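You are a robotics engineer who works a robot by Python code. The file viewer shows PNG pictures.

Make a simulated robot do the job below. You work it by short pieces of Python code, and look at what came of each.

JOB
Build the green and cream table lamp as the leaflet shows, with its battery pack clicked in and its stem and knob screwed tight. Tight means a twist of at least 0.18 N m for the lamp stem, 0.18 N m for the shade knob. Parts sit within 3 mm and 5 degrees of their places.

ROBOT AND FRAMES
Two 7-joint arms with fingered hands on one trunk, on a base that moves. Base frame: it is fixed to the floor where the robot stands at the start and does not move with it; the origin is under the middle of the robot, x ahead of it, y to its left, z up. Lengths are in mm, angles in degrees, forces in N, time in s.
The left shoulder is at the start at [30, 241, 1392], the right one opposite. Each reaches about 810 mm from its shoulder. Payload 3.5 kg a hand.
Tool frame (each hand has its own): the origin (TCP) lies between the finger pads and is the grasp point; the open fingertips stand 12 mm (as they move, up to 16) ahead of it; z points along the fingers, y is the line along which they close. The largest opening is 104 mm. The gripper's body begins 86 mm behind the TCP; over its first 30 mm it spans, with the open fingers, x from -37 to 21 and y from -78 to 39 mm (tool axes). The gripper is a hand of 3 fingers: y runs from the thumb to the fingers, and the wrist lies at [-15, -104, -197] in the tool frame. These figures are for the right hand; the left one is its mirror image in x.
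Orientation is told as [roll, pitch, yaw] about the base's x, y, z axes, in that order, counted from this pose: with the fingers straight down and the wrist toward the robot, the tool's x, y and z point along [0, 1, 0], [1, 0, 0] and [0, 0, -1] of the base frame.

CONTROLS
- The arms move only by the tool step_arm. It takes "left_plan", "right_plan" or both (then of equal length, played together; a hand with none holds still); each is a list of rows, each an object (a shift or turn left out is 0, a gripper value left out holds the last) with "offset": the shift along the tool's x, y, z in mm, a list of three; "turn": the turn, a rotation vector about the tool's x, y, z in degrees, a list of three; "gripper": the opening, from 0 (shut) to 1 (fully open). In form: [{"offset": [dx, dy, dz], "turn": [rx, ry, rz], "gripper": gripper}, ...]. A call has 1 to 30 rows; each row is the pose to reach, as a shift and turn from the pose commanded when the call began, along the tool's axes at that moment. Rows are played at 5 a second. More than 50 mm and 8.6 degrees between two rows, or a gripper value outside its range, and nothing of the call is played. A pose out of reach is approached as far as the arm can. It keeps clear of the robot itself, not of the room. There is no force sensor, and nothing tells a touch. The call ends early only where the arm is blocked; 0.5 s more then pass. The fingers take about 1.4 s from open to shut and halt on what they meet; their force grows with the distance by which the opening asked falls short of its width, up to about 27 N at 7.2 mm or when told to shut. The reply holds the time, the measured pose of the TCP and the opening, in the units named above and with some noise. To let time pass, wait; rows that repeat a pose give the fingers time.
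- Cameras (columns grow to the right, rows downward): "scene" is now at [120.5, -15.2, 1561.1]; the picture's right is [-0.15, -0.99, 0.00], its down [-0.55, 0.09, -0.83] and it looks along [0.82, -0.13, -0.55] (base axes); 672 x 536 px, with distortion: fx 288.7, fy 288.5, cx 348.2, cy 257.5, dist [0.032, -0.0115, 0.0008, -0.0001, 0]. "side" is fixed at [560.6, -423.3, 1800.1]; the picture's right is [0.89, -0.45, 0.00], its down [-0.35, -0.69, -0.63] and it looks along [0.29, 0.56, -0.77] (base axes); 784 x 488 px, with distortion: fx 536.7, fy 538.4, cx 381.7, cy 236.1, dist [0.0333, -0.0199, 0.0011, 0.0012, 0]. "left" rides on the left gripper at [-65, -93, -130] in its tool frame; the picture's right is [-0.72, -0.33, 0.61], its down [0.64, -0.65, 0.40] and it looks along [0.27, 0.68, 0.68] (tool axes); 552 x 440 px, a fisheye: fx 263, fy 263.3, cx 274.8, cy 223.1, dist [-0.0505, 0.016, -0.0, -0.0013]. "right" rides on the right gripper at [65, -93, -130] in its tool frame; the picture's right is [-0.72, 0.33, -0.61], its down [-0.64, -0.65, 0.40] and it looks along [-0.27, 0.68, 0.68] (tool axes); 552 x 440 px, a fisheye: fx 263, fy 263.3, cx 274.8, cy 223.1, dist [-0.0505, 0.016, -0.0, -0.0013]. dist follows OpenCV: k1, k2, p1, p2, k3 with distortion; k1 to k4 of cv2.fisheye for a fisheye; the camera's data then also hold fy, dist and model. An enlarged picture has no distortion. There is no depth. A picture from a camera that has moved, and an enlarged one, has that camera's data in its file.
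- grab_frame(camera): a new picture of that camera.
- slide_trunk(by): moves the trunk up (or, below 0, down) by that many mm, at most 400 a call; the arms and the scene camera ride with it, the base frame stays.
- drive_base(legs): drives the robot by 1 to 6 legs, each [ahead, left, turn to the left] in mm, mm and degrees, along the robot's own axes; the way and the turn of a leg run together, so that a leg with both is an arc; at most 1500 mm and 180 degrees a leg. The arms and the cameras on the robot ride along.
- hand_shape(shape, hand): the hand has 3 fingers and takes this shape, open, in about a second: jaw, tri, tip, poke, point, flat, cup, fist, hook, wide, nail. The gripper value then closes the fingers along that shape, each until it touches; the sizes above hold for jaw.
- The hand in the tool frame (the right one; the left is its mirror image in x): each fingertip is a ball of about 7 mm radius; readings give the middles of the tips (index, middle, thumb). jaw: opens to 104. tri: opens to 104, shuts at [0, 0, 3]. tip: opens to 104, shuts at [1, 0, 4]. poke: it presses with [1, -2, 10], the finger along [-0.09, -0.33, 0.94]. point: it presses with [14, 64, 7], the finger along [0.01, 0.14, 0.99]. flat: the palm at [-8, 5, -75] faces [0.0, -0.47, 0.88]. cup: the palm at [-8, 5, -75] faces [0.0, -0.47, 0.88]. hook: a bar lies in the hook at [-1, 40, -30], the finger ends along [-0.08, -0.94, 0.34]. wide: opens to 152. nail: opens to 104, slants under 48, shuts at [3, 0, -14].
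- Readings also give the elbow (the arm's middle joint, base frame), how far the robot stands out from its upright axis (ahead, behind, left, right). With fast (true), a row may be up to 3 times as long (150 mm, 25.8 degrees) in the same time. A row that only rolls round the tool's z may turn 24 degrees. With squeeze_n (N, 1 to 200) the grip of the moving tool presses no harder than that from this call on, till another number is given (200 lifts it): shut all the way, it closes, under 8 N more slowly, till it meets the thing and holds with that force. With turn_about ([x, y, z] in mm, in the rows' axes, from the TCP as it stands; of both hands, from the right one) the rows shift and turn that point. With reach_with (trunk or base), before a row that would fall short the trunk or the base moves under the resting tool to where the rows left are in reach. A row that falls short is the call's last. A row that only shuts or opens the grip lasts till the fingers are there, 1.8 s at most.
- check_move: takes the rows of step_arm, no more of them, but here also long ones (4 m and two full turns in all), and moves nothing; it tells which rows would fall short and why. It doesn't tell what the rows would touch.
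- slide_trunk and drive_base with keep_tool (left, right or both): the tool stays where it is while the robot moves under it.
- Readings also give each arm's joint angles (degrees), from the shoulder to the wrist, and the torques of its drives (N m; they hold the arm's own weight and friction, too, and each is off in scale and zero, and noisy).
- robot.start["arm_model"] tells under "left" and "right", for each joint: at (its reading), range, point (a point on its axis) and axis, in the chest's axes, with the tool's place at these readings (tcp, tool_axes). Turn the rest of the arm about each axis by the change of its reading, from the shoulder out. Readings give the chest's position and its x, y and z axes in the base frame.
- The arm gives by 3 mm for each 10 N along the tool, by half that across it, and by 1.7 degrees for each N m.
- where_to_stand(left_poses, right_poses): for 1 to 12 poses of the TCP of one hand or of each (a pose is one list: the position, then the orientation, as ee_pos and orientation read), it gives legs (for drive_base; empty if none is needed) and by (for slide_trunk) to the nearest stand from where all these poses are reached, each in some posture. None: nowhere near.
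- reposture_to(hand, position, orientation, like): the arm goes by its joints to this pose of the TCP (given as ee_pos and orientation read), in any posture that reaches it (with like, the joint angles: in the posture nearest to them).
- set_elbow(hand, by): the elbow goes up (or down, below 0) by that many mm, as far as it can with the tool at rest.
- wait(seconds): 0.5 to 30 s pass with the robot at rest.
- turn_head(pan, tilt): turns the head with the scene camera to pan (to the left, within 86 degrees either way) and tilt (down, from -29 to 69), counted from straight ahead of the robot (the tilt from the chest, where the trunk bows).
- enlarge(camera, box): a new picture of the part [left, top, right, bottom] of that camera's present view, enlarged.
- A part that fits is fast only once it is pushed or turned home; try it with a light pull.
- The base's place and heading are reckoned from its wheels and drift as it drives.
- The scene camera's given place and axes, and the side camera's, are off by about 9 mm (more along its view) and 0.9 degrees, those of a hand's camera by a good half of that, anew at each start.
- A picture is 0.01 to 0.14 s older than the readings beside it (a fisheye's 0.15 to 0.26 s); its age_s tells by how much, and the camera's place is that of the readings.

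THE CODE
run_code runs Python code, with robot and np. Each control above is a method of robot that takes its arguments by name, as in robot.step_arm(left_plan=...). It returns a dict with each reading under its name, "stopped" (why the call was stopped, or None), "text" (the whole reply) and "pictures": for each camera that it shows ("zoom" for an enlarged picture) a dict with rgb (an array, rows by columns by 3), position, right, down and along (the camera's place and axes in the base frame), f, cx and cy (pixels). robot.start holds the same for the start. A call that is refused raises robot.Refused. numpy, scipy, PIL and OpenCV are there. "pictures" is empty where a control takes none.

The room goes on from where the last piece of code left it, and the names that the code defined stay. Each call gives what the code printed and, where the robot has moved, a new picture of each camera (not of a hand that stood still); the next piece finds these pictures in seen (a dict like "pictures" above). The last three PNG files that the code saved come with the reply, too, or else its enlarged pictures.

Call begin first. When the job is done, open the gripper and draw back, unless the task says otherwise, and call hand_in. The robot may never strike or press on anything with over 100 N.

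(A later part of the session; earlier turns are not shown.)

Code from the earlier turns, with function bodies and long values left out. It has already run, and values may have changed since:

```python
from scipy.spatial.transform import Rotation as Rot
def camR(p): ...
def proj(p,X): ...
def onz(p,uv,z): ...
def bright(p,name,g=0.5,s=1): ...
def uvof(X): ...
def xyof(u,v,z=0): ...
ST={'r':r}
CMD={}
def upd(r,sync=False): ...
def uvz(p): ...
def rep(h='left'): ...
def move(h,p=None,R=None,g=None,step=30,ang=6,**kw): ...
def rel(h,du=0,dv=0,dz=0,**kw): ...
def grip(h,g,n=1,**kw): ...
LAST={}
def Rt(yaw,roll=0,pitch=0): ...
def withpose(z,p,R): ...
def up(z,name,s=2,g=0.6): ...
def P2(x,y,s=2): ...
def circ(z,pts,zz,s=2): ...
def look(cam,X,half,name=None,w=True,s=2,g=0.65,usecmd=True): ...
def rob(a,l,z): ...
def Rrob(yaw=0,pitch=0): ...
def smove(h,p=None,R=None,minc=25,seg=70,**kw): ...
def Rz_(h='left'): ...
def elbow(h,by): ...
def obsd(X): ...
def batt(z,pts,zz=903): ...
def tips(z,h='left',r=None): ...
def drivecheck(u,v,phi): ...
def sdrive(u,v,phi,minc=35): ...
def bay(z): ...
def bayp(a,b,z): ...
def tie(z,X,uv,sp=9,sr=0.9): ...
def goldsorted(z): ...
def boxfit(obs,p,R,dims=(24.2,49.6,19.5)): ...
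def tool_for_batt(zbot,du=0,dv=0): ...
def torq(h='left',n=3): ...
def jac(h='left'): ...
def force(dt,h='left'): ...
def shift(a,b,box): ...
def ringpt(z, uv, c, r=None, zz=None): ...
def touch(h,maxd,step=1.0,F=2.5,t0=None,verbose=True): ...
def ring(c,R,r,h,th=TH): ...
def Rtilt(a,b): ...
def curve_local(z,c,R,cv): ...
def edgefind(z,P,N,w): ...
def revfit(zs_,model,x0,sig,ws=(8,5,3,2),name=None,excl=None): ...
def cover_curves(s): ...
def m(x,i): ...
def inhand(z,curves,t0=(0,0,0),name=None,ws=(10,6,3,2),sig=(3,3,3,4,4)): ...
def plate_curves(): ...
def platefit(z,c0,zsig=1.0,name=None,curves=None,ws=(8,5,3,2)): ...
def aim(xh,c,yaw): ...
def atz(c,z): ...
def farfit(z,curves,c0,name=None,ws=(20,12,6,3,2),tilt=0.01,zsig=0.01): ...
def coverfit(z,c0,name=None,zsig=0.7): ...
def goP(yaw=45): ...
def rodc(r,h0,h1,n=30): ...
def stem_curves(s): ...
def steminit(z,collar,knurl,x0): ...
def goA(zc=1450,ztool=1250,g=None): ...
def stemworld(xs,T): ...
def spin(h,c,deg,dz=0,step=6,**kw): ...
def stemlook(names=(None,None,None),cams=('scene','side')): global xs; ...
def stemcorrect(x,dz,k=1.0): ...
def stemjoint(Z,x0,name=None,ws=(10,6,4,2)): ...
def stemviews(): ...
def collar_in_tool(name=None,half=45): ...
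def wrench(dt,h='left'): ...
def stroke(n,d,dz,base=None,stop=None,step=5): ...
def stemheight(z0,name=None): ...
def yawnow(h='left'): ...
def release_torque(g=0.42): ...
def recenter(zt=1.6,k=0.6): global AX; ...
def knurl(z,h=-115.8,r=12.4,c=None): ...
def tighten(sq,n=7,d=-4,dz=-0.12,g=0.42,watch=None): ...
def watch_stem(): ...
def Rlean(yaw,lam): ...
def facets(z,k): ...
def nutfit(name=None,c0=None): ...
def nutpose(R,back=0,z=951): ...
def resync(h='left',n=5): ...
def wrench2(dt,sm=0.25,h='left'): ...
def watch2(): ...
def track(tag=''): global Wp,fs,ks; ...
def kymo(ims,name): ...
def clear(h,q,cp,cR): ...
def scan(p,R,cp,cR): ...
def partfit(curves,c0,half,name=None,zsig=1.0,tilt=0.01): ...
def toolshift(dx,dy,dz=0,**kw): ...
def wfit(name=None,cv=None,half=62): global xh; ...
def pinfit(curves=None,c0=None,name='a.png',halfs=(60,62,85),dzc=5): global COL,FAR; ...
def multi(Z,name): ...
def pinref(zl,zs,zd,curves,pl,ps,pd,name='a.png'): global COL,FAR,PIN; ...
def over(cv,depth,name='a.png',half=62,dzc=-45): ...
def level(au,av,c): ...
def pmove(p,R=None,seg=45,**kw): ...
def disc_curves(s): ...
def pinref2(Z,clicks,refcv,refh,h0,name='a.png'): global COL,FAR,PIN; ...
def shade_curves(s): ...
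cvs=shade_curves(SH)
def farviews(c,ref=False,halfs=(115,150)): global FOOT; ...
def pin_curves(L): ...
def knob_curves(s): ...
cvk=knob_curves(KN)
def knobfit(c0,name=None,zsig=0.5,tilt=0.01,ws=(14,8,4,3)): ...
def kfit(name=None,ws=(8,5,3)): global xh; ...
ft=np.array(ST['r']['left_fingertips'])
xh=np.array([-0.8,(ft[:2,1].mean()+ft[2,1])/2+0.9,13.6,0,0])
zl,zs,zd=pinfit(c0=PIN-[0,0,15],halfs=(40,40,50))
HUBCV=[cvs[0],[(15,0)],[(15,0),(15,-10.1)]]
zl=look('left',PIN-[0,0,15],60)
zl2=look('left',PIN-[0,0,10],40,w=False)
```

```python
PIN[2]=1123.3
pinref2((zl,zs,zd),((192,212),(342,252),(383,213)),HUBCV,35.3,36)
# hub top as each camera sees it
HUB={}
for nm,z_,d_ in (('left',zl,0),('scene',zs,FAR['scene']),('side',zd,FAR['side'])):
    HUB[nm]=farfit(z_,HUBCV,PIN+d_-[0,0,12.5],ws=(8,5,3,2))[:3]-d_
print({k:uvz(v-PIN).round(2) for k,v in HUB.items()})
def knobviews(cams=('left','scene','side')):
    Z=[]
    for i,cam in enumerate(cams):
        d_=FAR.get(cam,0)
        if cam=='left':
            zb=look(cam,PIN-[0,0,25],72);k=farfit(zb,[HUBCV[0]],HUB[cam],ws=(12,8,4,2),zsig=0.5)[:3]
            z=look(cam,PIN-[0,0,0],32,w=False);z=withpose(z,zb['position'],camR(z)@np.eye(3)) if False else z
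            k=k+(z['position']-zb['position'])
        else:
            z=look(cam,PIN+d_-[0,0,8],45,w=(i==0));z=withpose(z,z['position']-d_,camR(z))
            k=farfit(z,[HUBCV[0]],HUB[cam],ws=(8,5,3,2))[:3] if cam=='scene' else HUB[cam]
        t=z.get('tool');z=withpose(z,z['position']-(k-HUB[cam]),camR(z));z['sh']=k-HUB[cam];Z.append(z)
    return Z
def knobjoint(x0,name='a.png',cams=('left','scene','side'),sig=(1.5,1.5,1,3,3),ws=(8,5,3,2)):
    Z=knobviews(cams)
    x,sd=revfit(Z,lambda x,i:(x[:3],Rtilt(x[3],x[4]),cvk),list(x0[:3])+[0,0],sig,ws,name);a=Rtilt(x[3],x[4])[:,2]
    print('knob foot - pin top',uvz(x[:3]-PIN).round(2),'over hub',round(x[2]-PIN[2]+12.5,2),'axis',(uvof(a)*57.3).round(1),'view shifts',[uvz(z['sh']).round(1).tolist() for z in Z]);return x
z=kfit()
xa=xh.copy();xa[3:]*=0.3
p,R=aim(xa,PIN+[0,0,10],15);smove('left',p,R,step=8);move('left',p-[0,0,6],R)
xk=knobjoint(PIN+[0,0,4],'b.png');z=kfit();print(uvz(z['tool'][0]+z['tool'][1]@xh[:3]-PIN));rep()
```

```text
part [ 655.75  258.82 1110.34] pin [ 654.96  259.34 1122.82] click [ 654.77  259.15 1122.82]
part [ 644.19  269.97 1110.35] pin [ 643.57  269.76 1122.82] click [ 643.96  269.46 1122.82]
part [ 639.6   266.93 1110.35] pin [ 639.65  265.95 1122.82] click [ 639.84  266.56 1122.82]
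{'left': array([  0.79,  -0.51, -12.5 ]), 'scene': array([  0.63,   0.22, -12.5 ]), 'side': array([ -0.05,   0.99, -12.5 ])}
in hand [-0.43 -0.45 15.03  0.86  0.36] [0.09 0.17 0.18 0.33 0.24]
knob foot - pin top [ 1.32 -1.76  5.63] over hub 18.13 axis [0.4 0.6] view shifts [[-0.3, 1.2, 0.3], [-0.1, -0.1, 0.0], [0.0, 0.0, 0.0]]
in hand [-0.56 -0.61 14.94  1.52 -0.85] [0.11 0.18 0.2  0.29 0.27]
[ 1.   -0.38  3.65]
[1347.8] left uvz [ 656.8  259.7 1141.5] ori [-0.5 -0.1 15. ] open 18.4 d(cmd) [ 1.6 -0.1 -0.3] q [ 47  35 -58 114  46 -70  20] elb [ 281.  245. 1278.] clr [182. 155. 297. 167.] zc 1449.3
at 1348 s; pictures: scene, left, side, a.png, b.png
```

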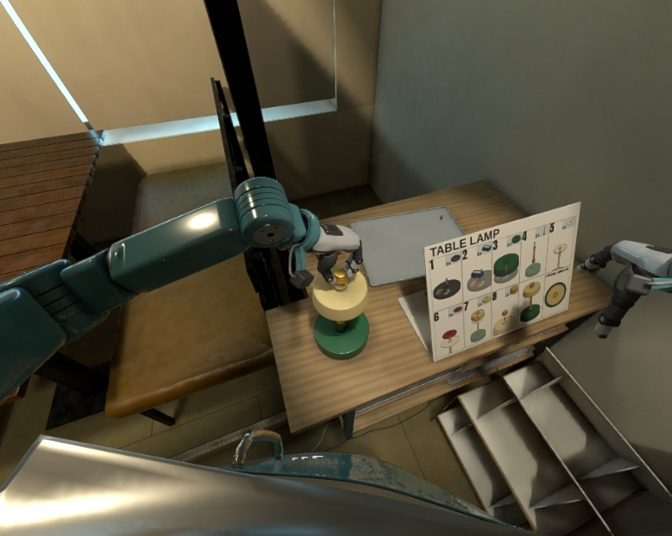

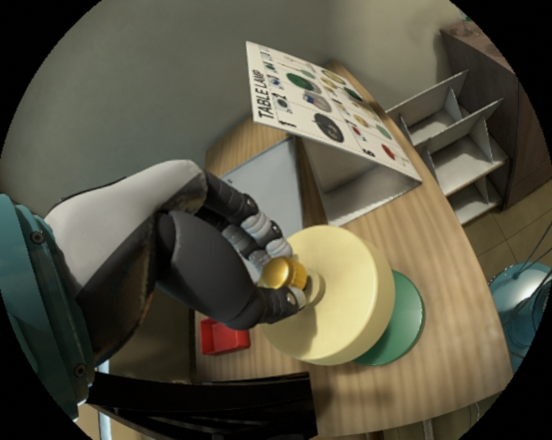

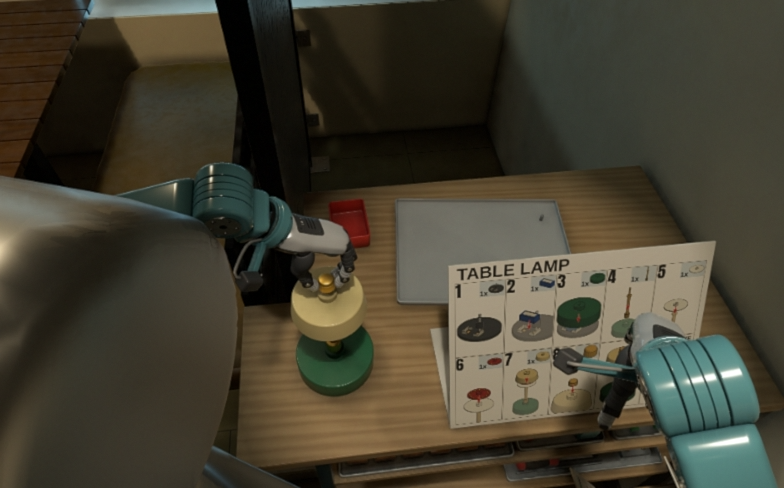

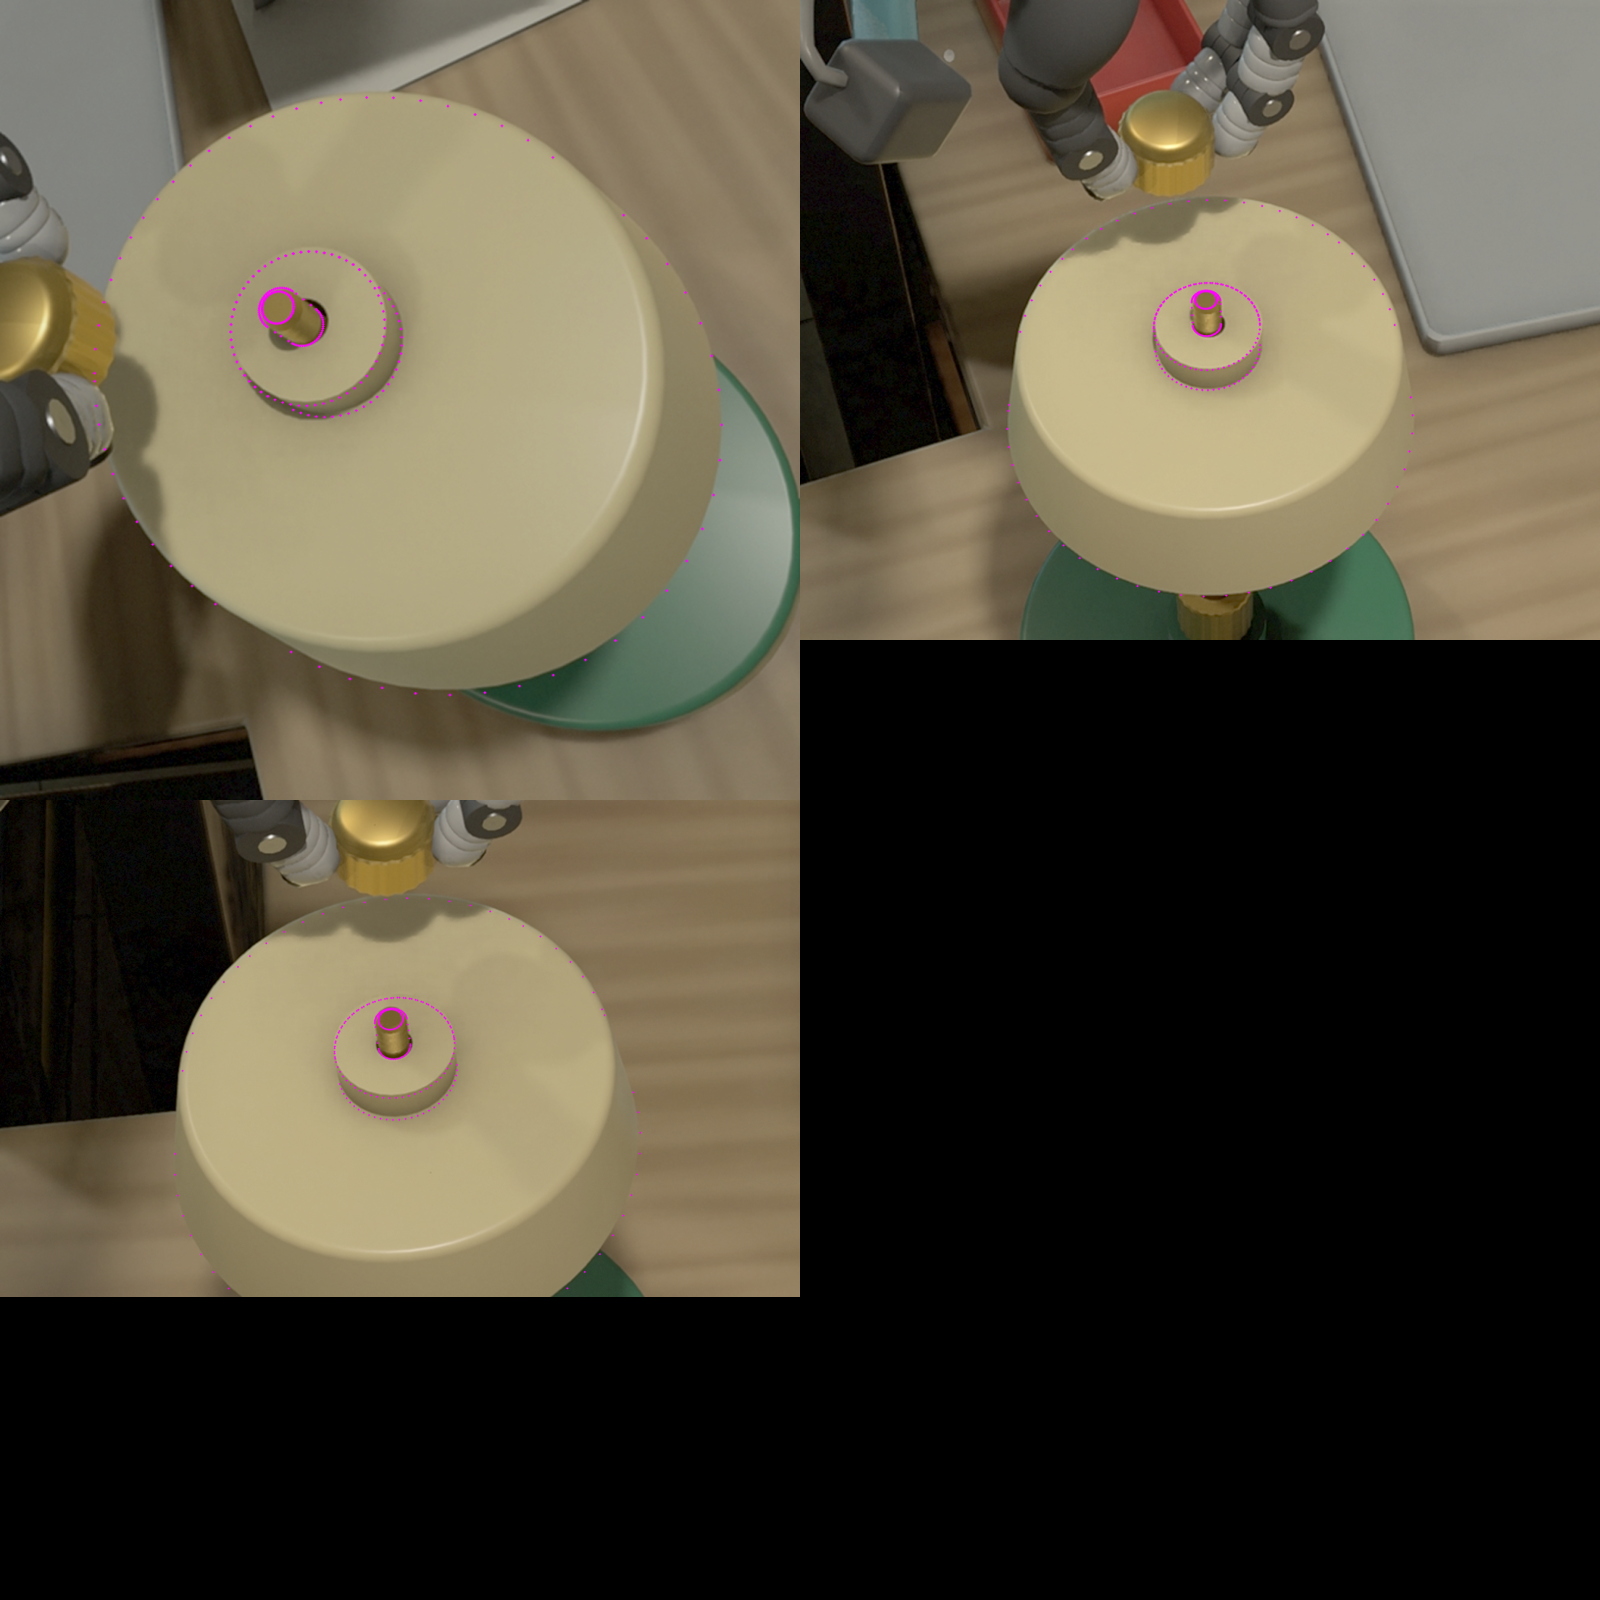

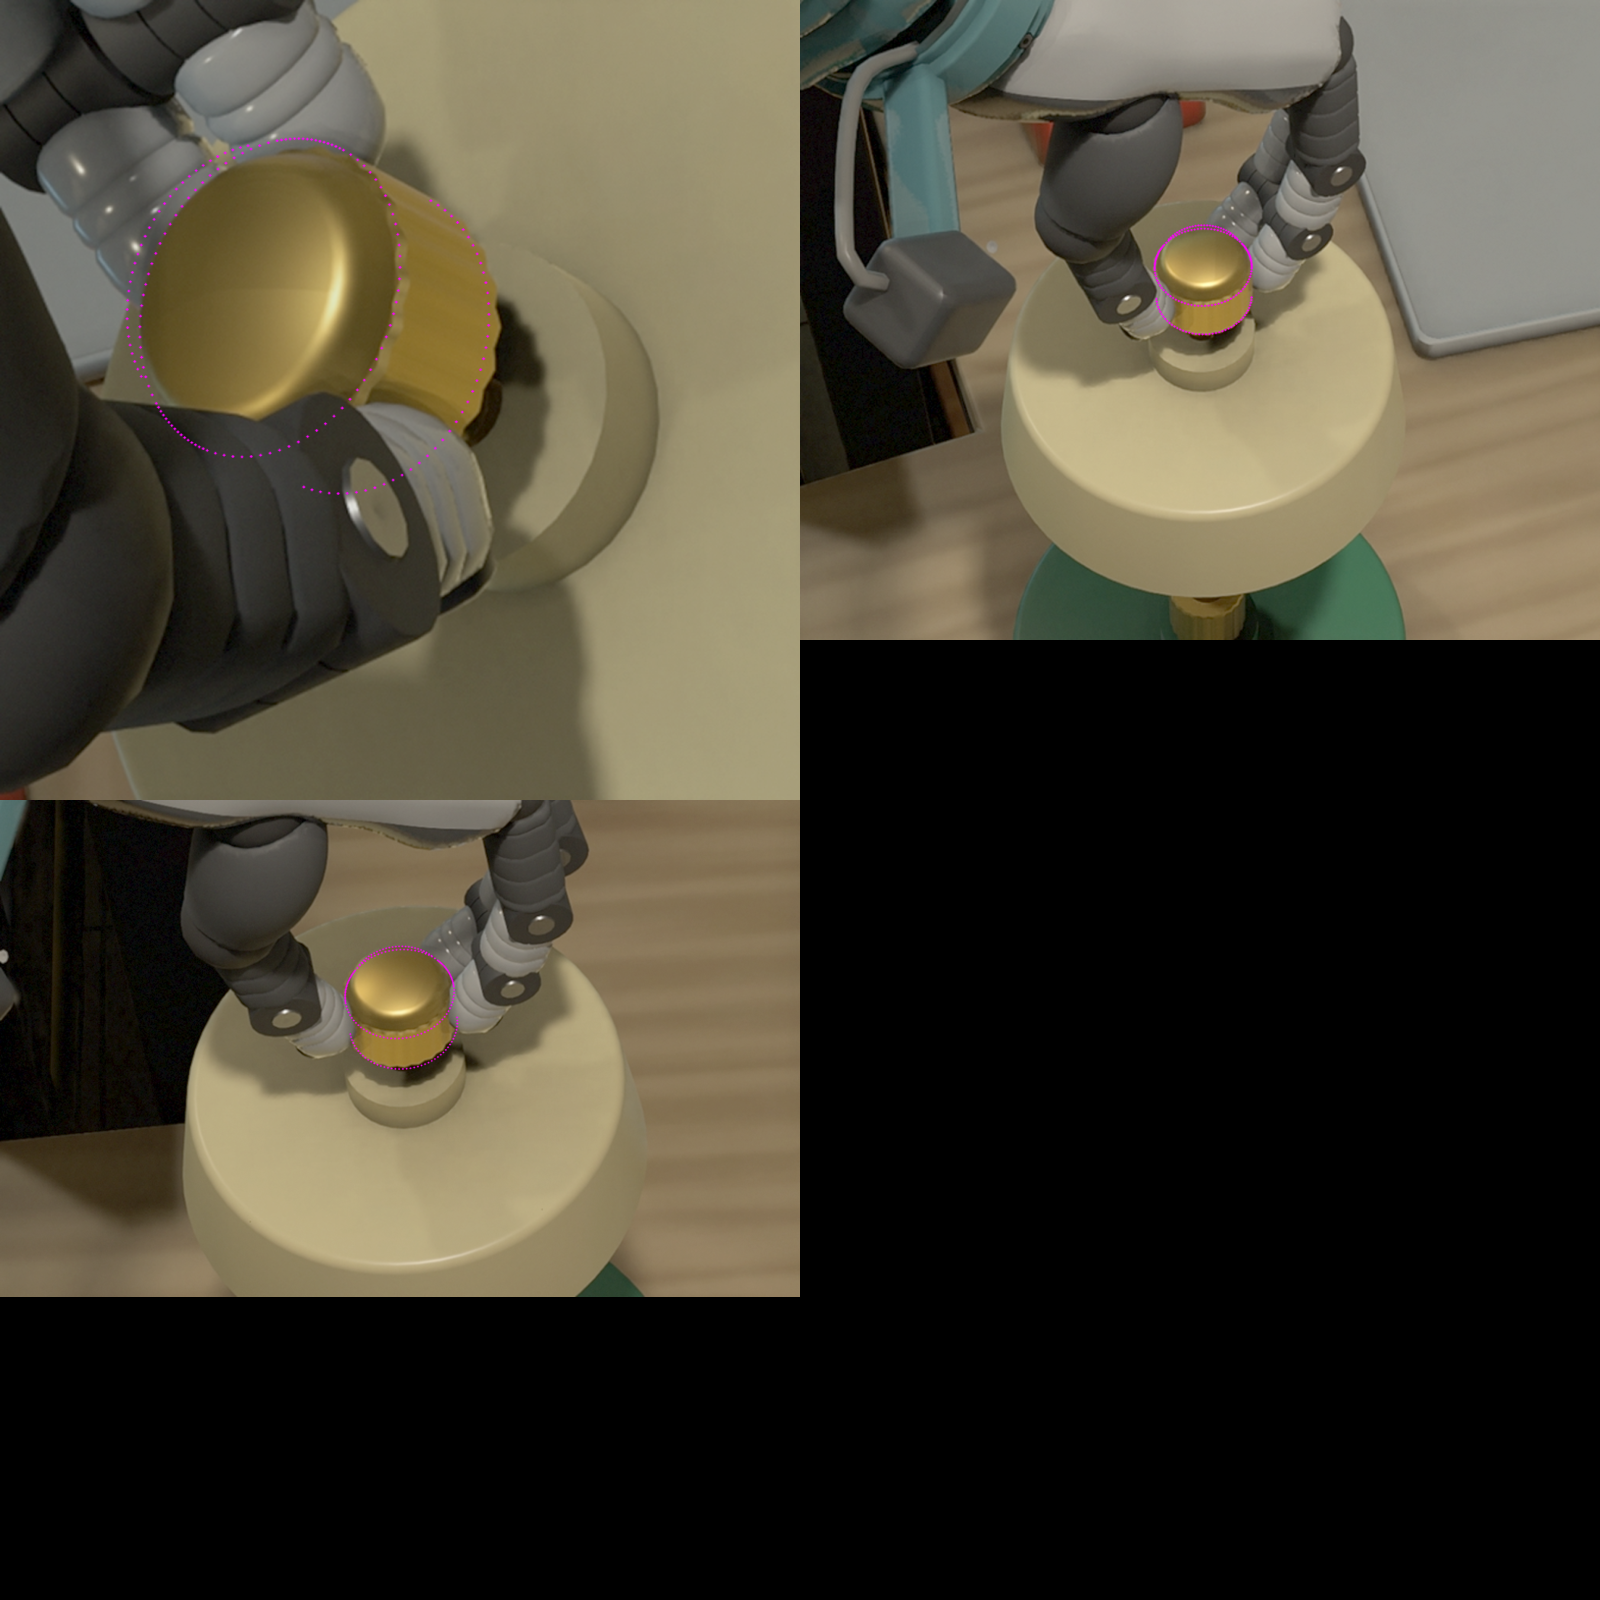

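```python
def kover(name='a.png'):
    z=kfit();p,R=z['tool'];Rl=R@Rot.from_rotvec(np.radians([xh[3],xh[4],0])).as_matrix()@np.diag([1,-1,-1.]);c=p+R@xh[:3];M=[(z,c,Rl,cvk)];res=[c-PIN]
    print('hand',uvz(c-PIN).round(2),'axis',(uvof(Rl[:,2])*57.3).round(1))
    for zf_ in knobviews(('scene','side')):
        x,sd=revfit([zf_],lambda x,i:(x[:3],Rtilt(x[3],x[4]),cvk),list(c)+[0,0],[2,2,0.01,2,2],(7,4,2));Rf=Rtilt(x[3],x[4])
        res.append(x[:3]-PIN);print('far',uvz(res[-1]).round(2),'axis',(uvof(Rf[:,2])*57.3).round(1));M.append((zf_,x[:3],Rf,cvk))
    if name: multi(M,name)
    return np.array(res)
res=kover(None)
move('left',CMD['left'][0]-0.8*atz(res.mean(0),0)-[0,0,1.2]);res=kover()
```

```text
in hand [-0.62 -0.51 15.    0.92 -1.62] [0.11 0.17 0.2  0.32 0.27]
hand [ 1.09 -0.37  3.59] axis [0.2 2.1]
far [ 1.85 -0.33  3.59] axis [ 1.1 -1.3]
far [0.46 0.14 3.59] axis [4.  0.7]
in hand [-0.75 -0.79 14.71  1.55 -1.24] [0.1  0.18 0.2  0.3  0.24]
hand [ 0.15 -0.36  2.57] axis [1.  1.9]
far [2.31 0.02 2.57] axis [-0.8 -1.9]
far [0.79 0.55 2.57] axis [ 1.6 -0.2]
at 1350 s; pictures: scene, side, a.png
```

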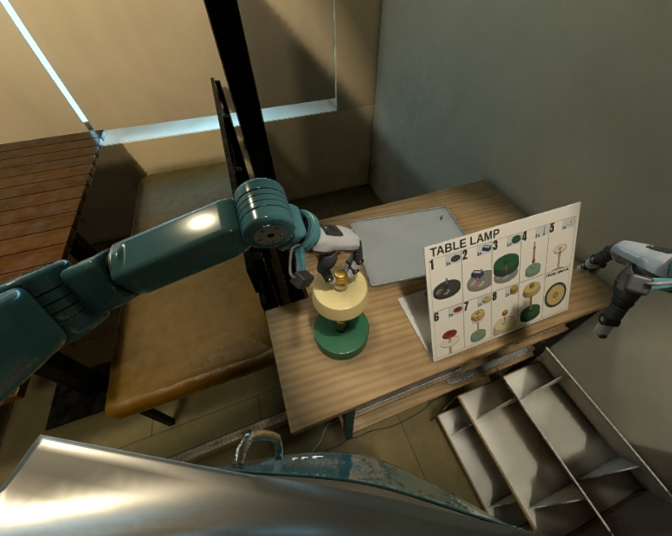

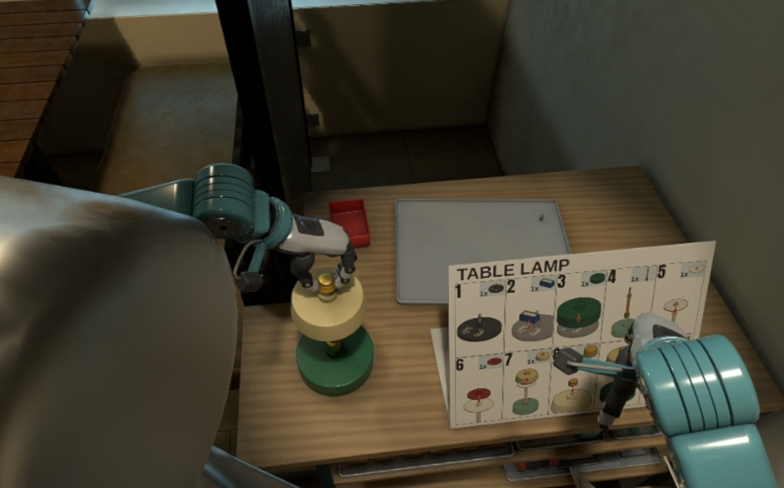

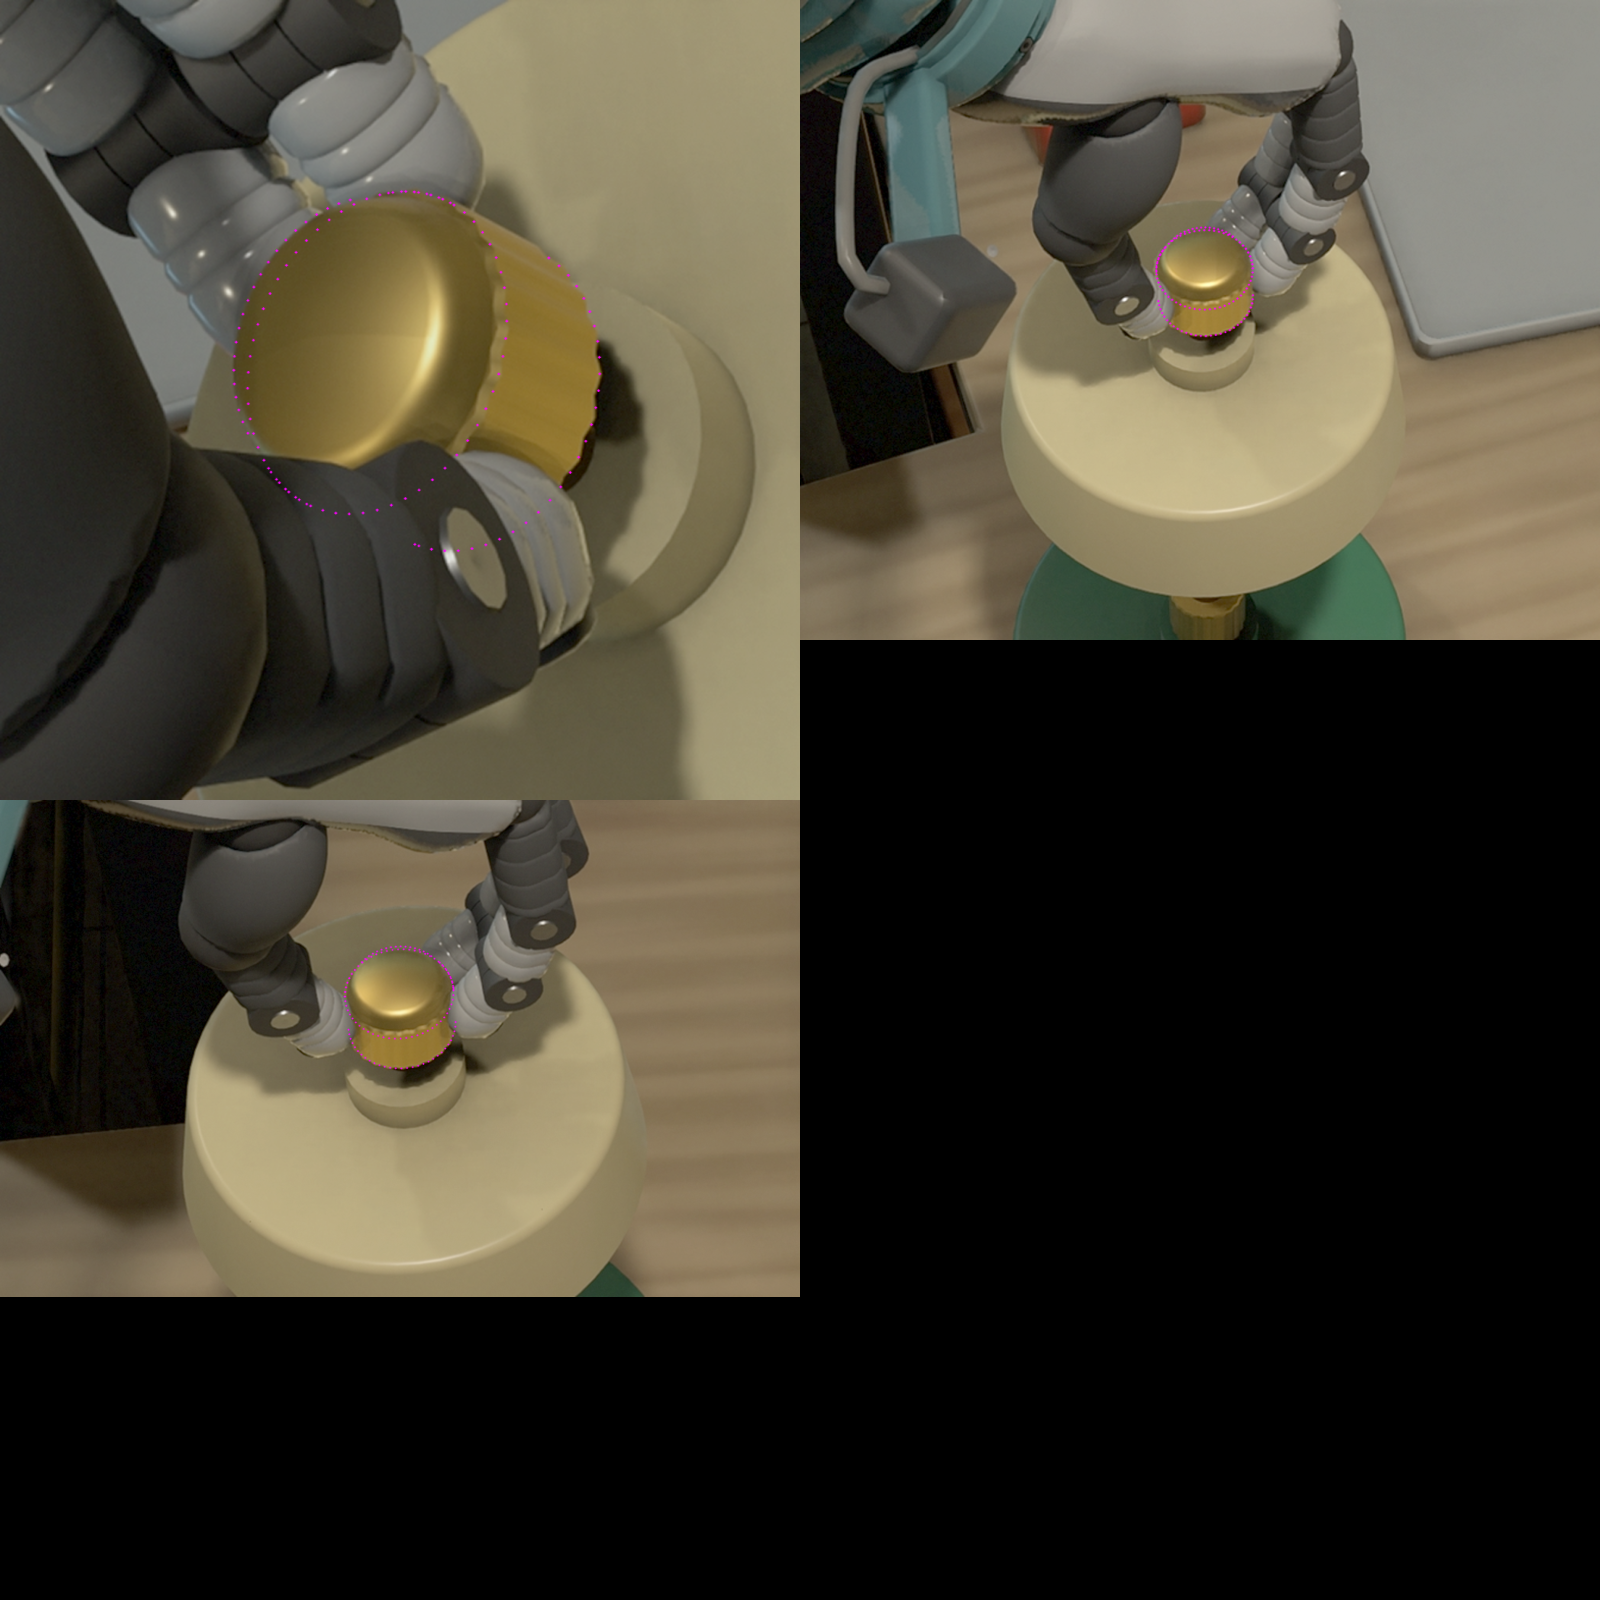

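```python
def kover(name='a.png',tl=0.3):
    z=kfit();p,R=z['tool'];Rl=R@Rot.from_rotvec(np.radians([xh[3],xh[4],0])).as_matrix()@np.diag([1,-1,-1.]);c=p+R@xh[:3];M=[(z,c,Rl,cvk)];res=[c-PIN]
    print('hand',uvz(c-PIN).round(2),'axis',(uvof(Rl[:,2])*57.3).round(1))
    for zf_ in knobviews(('scene','side')):
        x,sd=revfit([zf_],lambda x,i:(x[:3],Rtilt(x[3],x[4]),cvk),list(c)+[0,0],[2,2,0.01,tl,tl],(8,5,3,2));Rf=Rtilt(x[3],x[4])
        res.append(x[:3]-PIN);print('far',uvz(res[-1]).round(2),'axis',(uvof(Rf[:,2])*57.3).round(1));M.append((zf_,x[:3],Rf,cvk))
    if name: multi(M,name)
    return np.array(res)
rel('left',du=-0.9,dz=-0.3);upd(robot.wait(seconds=1));res=kover(None);rep()
upd(robot.wait(seconds=1));res=kover(None);rep()
```

```text
in hand [-0.2  -0.79 14.48  1.5   0.1 ] [0.1  0.17 0.18 0.31 0.29]
hand [-0.97  0.51  2.73] axis [1.2 0.6]
far [ 0.59 -0.06  2.73] axis [0. 0.]
far [-0.37  0.66  2.73] axis [0.1 0.1]
[1352.8] left uvz [ 655.8  260.1 1139.9] ori [-0.5 -0.1 15. ] open 19.8 d(cmd) [ 2.3  0.  -0.4] q [ 46  35 -58 114  46 -70  20] elb [ 277.  245. 1277.] clr [181. 156. 295. 166.] zc 1449.3  
in hand [-0.76 -0.65 14.33  1.38 -0.2 ] [0.1  0.19 0.21 0.3  0.26]
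hand [-0.69  0.01  2.89] axis [1.  0.8]
far [ 0.56 -0.03  2.89] axis [0.1 0. ]
far [-0.39  0.65  2.89] axis [0.1 0.1]
[1354.8] left uvz [ 655.7  260.2 1139.9] ori [-0.5 -0.1 15. ] open 20.4 d(cmd) [ 2.3  0.1 -0.4] q [ 46  35 -58 114  46 -70  20] elb [ 277.  245. 1277.] clr [181. 156. 295. 166.] zc 1449.3
at 1355 s; pictures: scene, side, 2355_zoom.png, 2358_zoom.png, 2360_zoom.png
```

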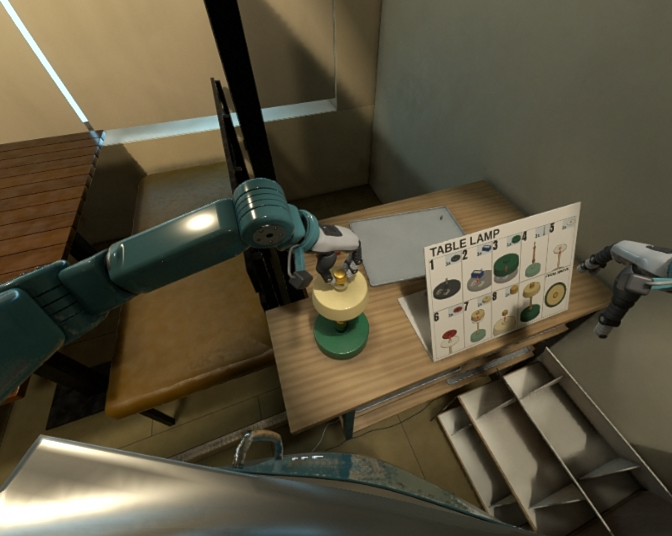

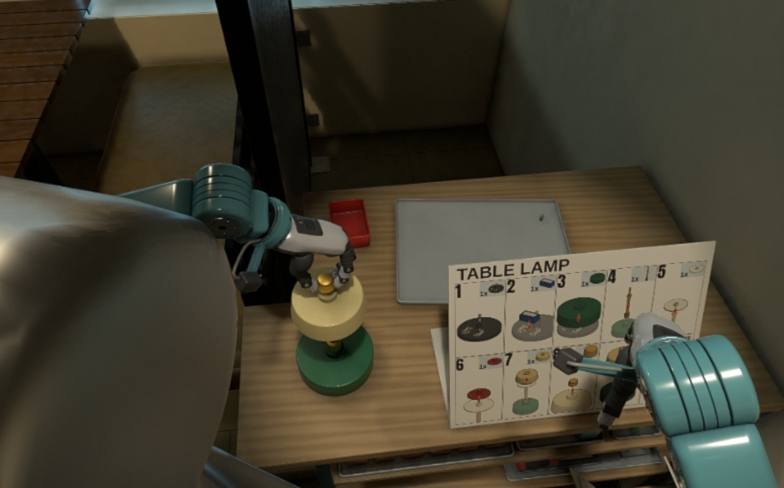

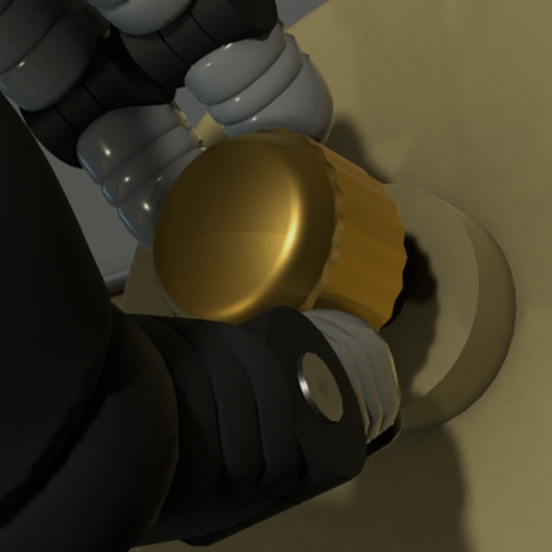

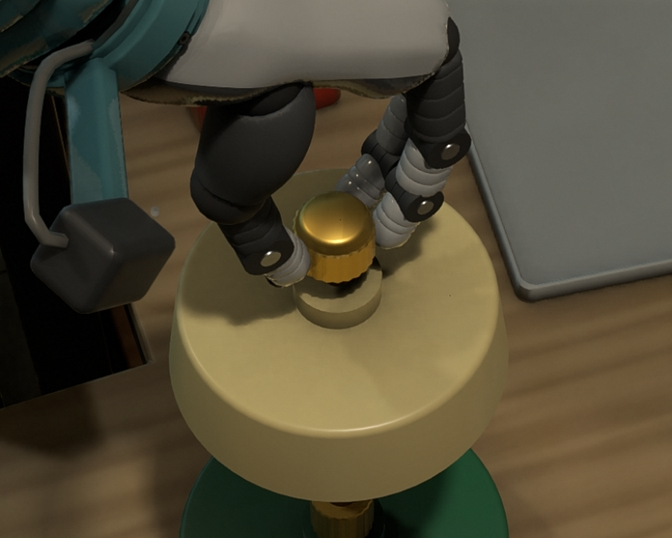

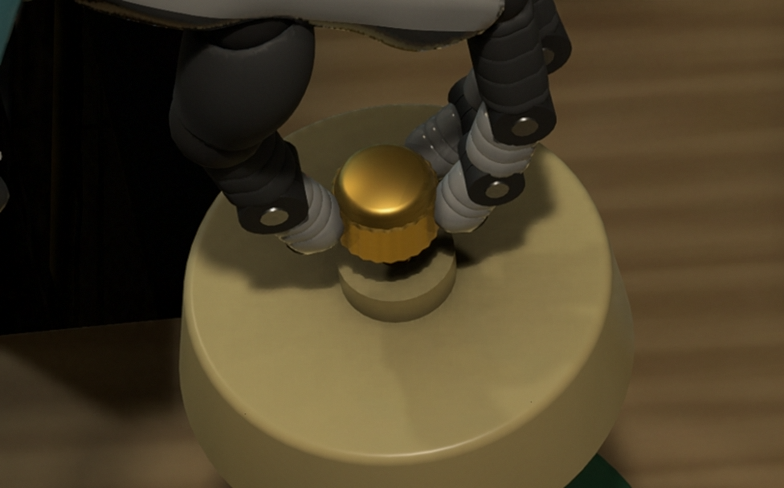

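```python
print(touch('left',15,step=0.7,F=2.0));res=kover('a.png',1.0);rep()
```

```text
1139.6 [ 654.7  260.9 1139.6] [-0.   0.  -0.2]
   1138.9 [ 654.6  261.  1139.7] [ 0.1  0.  -0.2]
   1138.2 [ 655.8  260.5 1137.5] [ 0.1 -0.  -0.1]
   1137.5 [ 655.4  260.2 1136.6] [ 0.1 -0.   0.1]
   1136.8 [ 654.5  259.7 1136.6] [-0.1  0.   0.1]
   1136.1 [ 654.5  259.7 1136.2] [-0.1  0.2  2.3]
True
in hand [-0.19 -0.7  13.96  1.53  0.17] [0.1  0.18 0.2  0.29 0.26]
hand [-1.01  0.17 -0.71] axis [1.2 0.5]
far [-0.25 -0.02 -0.71] axis [-0.5  0.2]
far [-1.2   0.55 -0.71] axis [0.5 0.7]
[1362.6] left uvz [ 654.5  259.7 1136.2] ori [-0.5 -0.2 15. ] open 19.7 d(cmd) [ 1.1 -0.3  0.1] q [ 46  35 -58 114  46 -70  20] elb [ 273.  244. 1274.] clr [182. 155. 289. 160.] zc 1447.5
at 1363 s; pictures: scene, left, side, a.png
```

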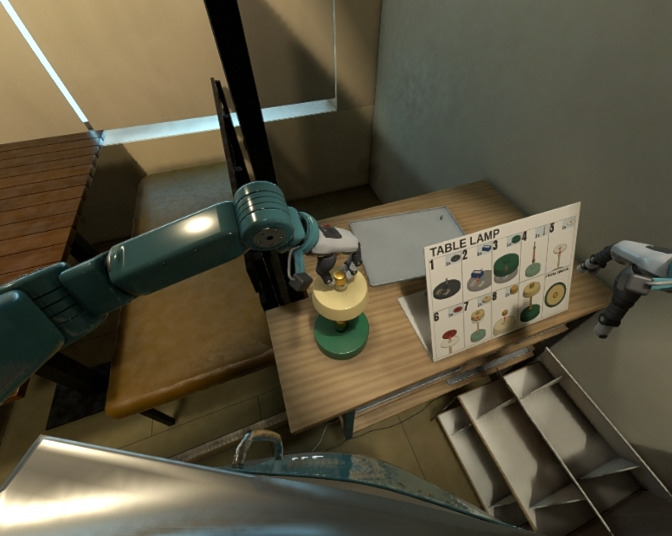

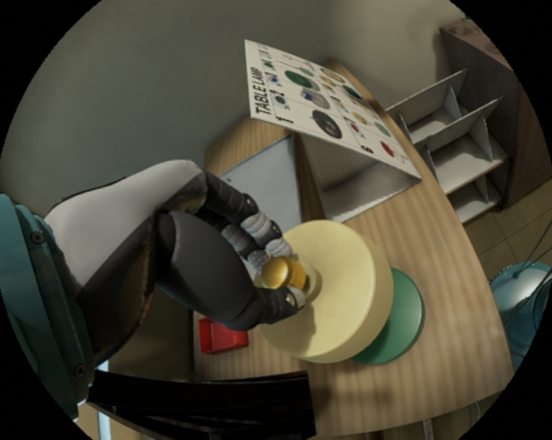

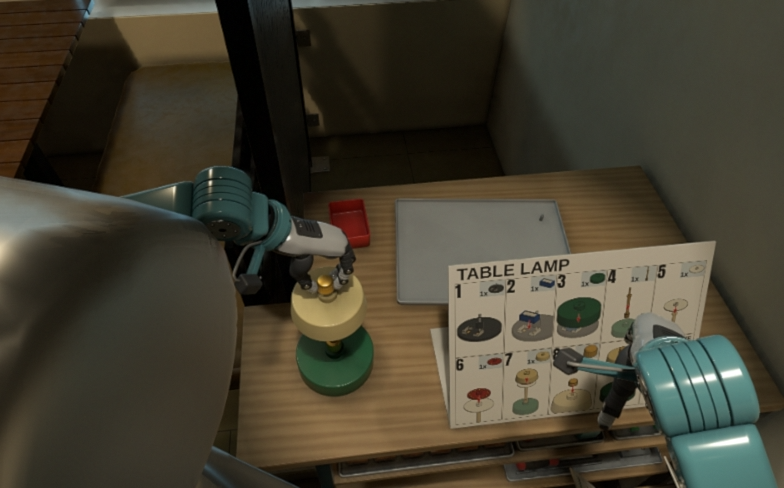

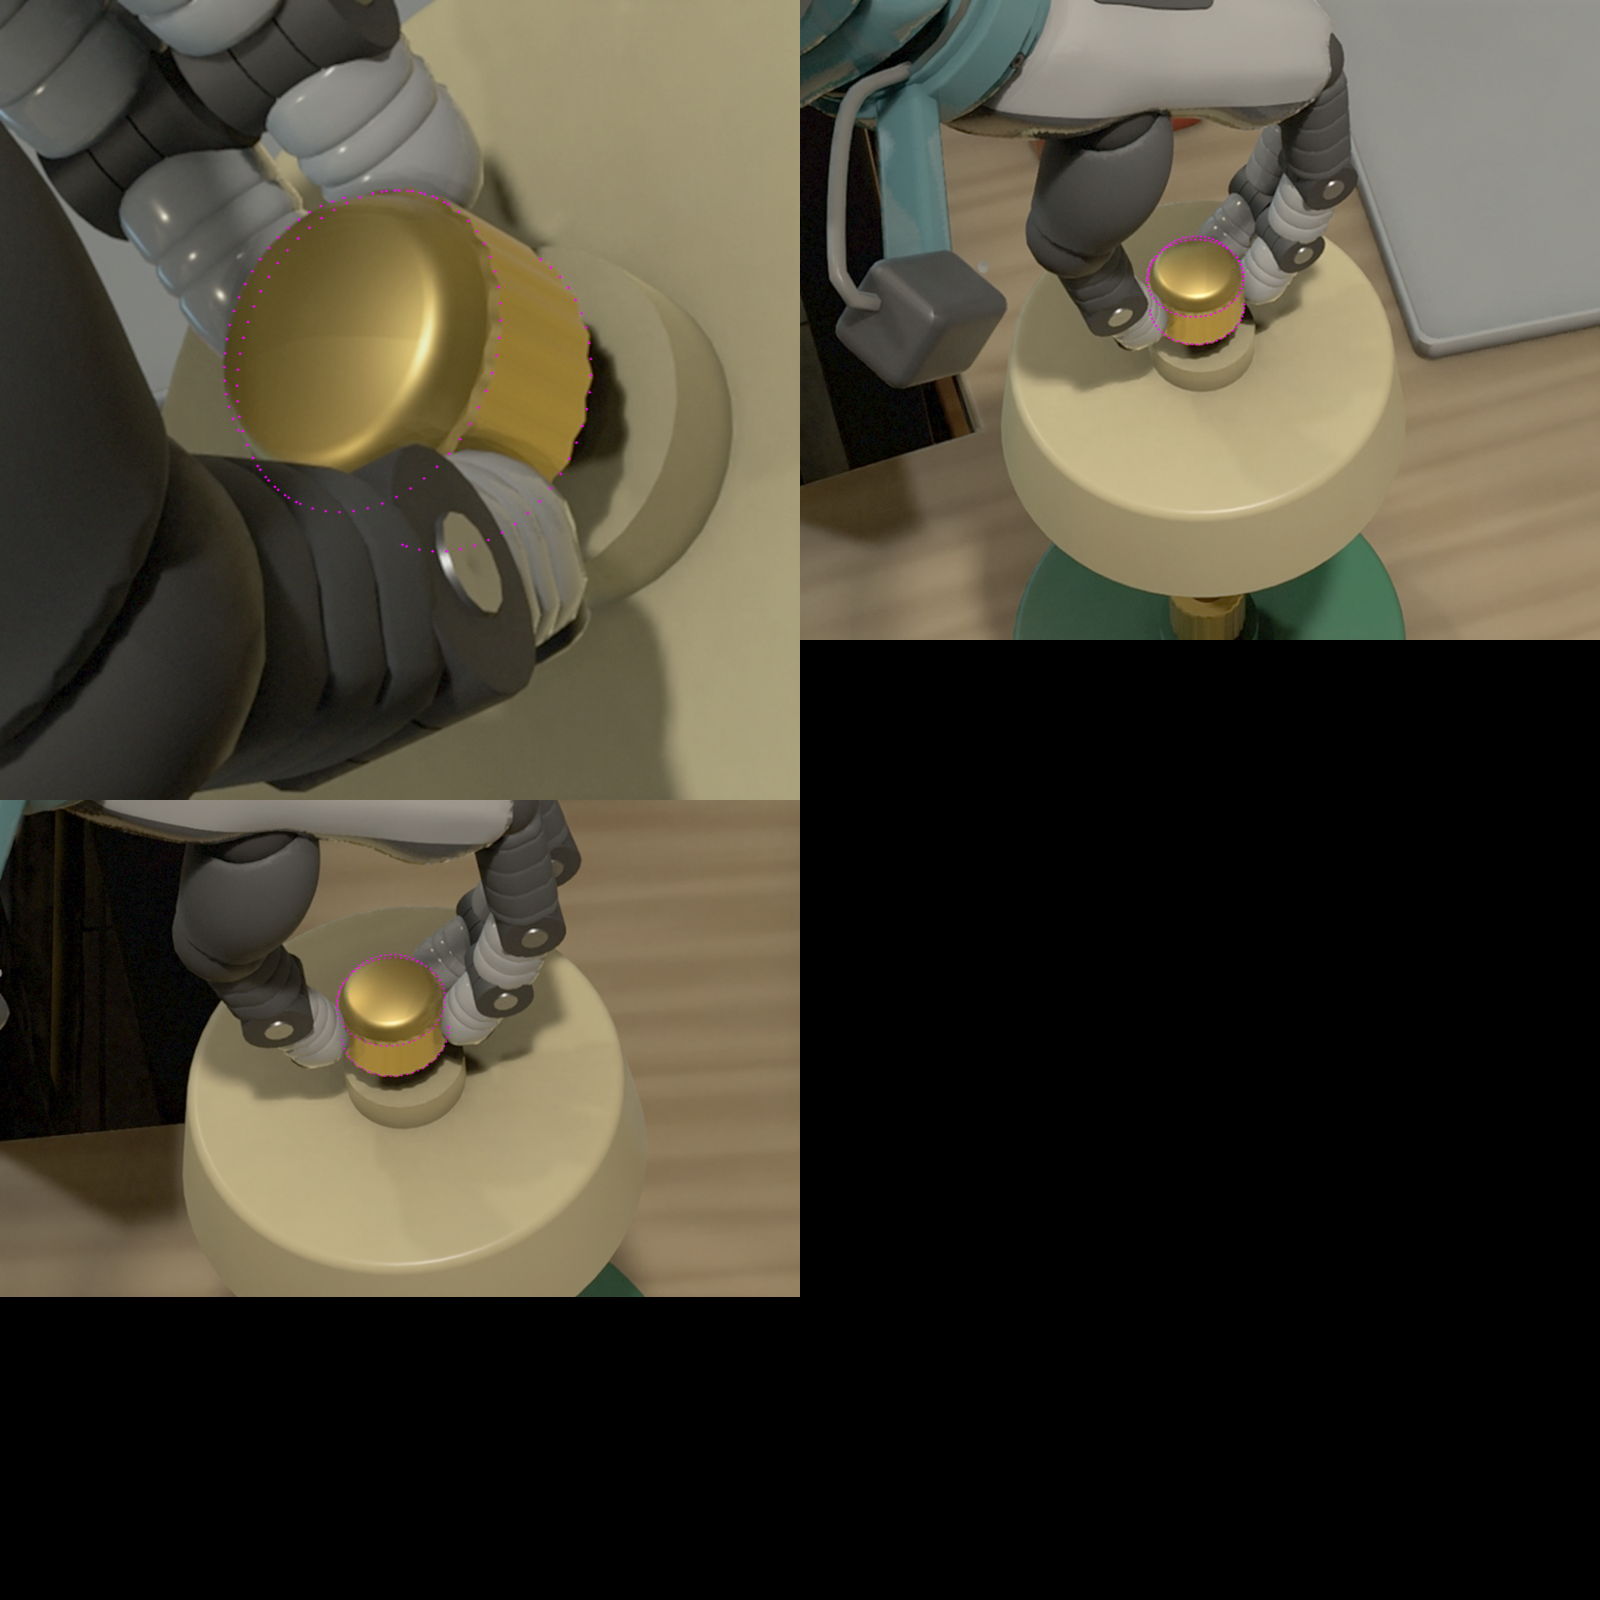

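```python
rel('left',du=0.9,dv=-0.1,dz=2.0);res=kover(None)
print(touch('left',12,step=0.6,F=2.5));res=kover('a.png',1.0);rep()
```

```text
in hand [-0.61 -0.95 13.99  2.   -1.19] [0.11 0.18 0.21 0.28 0.26]
hand [-0.14 -0.56  0.36] axis [1.4 2. ]
far [ 0.82 -0.68  0.36] axis [-0.1  0.2]
far [ 0.09 -0.01  0.36] axis [0.  0.2]
   1137.5 [ 656.   261.4 1136. ] [ 0.   0.1 -0.1]
   1136.9 [ 655.8  260.5 1135.4] [-0.2  0.1  0.3]
   1136.3 [ 655.8  260.5 1135.5] [ 0.2  0.1 -0.2]
   1135.7 [ 656.2  260.6 1134.8] [ 0.1  0.2 -0.3]
   1135.1 [ 656.2  260.6 1134.9] [ 0.1  0.1 -0.1]
   1134.5 [ 656.6  260.5 1134.2] [ 0.   0.2 -0.1]
   1133.9 [ 656.6  260.5 1134.2] [ 0.3  0.2 -0.5]
   1133.3 [ 655.6  260.5 1131.8] [-0.   0.2 -0.3]
   1132.7 [ 655.3  260.1 1130.5] [ 0.8  2.4 -1.3]
   1132.1 [ 655.3  260.1 1130.6] [ 0.7  2.8 -1. ]
   1131.5 [ 655.3  260.1 1130.6] [ 0.6  2.8 -1.1]
   1130.9 [ 657.1  261.1 1129.9] [-1.1  2.5 -0.2]
   1130.3 [ 657.   261.1 1129.9] [-0.   3.  -0.1]
   1129.7 [ 656.9  261.  1129.6] [0.2 3.  1.3]
   1129.1 [ 656.8  260.9 1129.8] [0.3 3.  2.1]
   1128.5 [ 655.8  259.9 1129.1] [-0.4  1.8  3.5]
True
in hand [-0.28 -1.25 13.68  1.2   0.77] [0.1  0.17 0.18 0.31 0.26]
hand [-0.63  0.17 -7.55] axis [ 1.1 -0.2]
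far [ 1.12  1.15 -7.55] axis [ 0.1 -0.2]
far [-0.    1.69 -7.55] axis [0.5 0. ]
[1380.5] left uvz [ 655.8  259.9 1129.1] ori [-0.5 -0.2 14.9] open 18.7 d(cmd) [ 1.5 -0.   0.6] q [ 46  35 -58 113  46 -69  19] elb [ 277.  242. 1275.] clr [181. 152. 283. 154.] zc 1447.5
at 1381 s; pictures: scene, left, side, a.png
```

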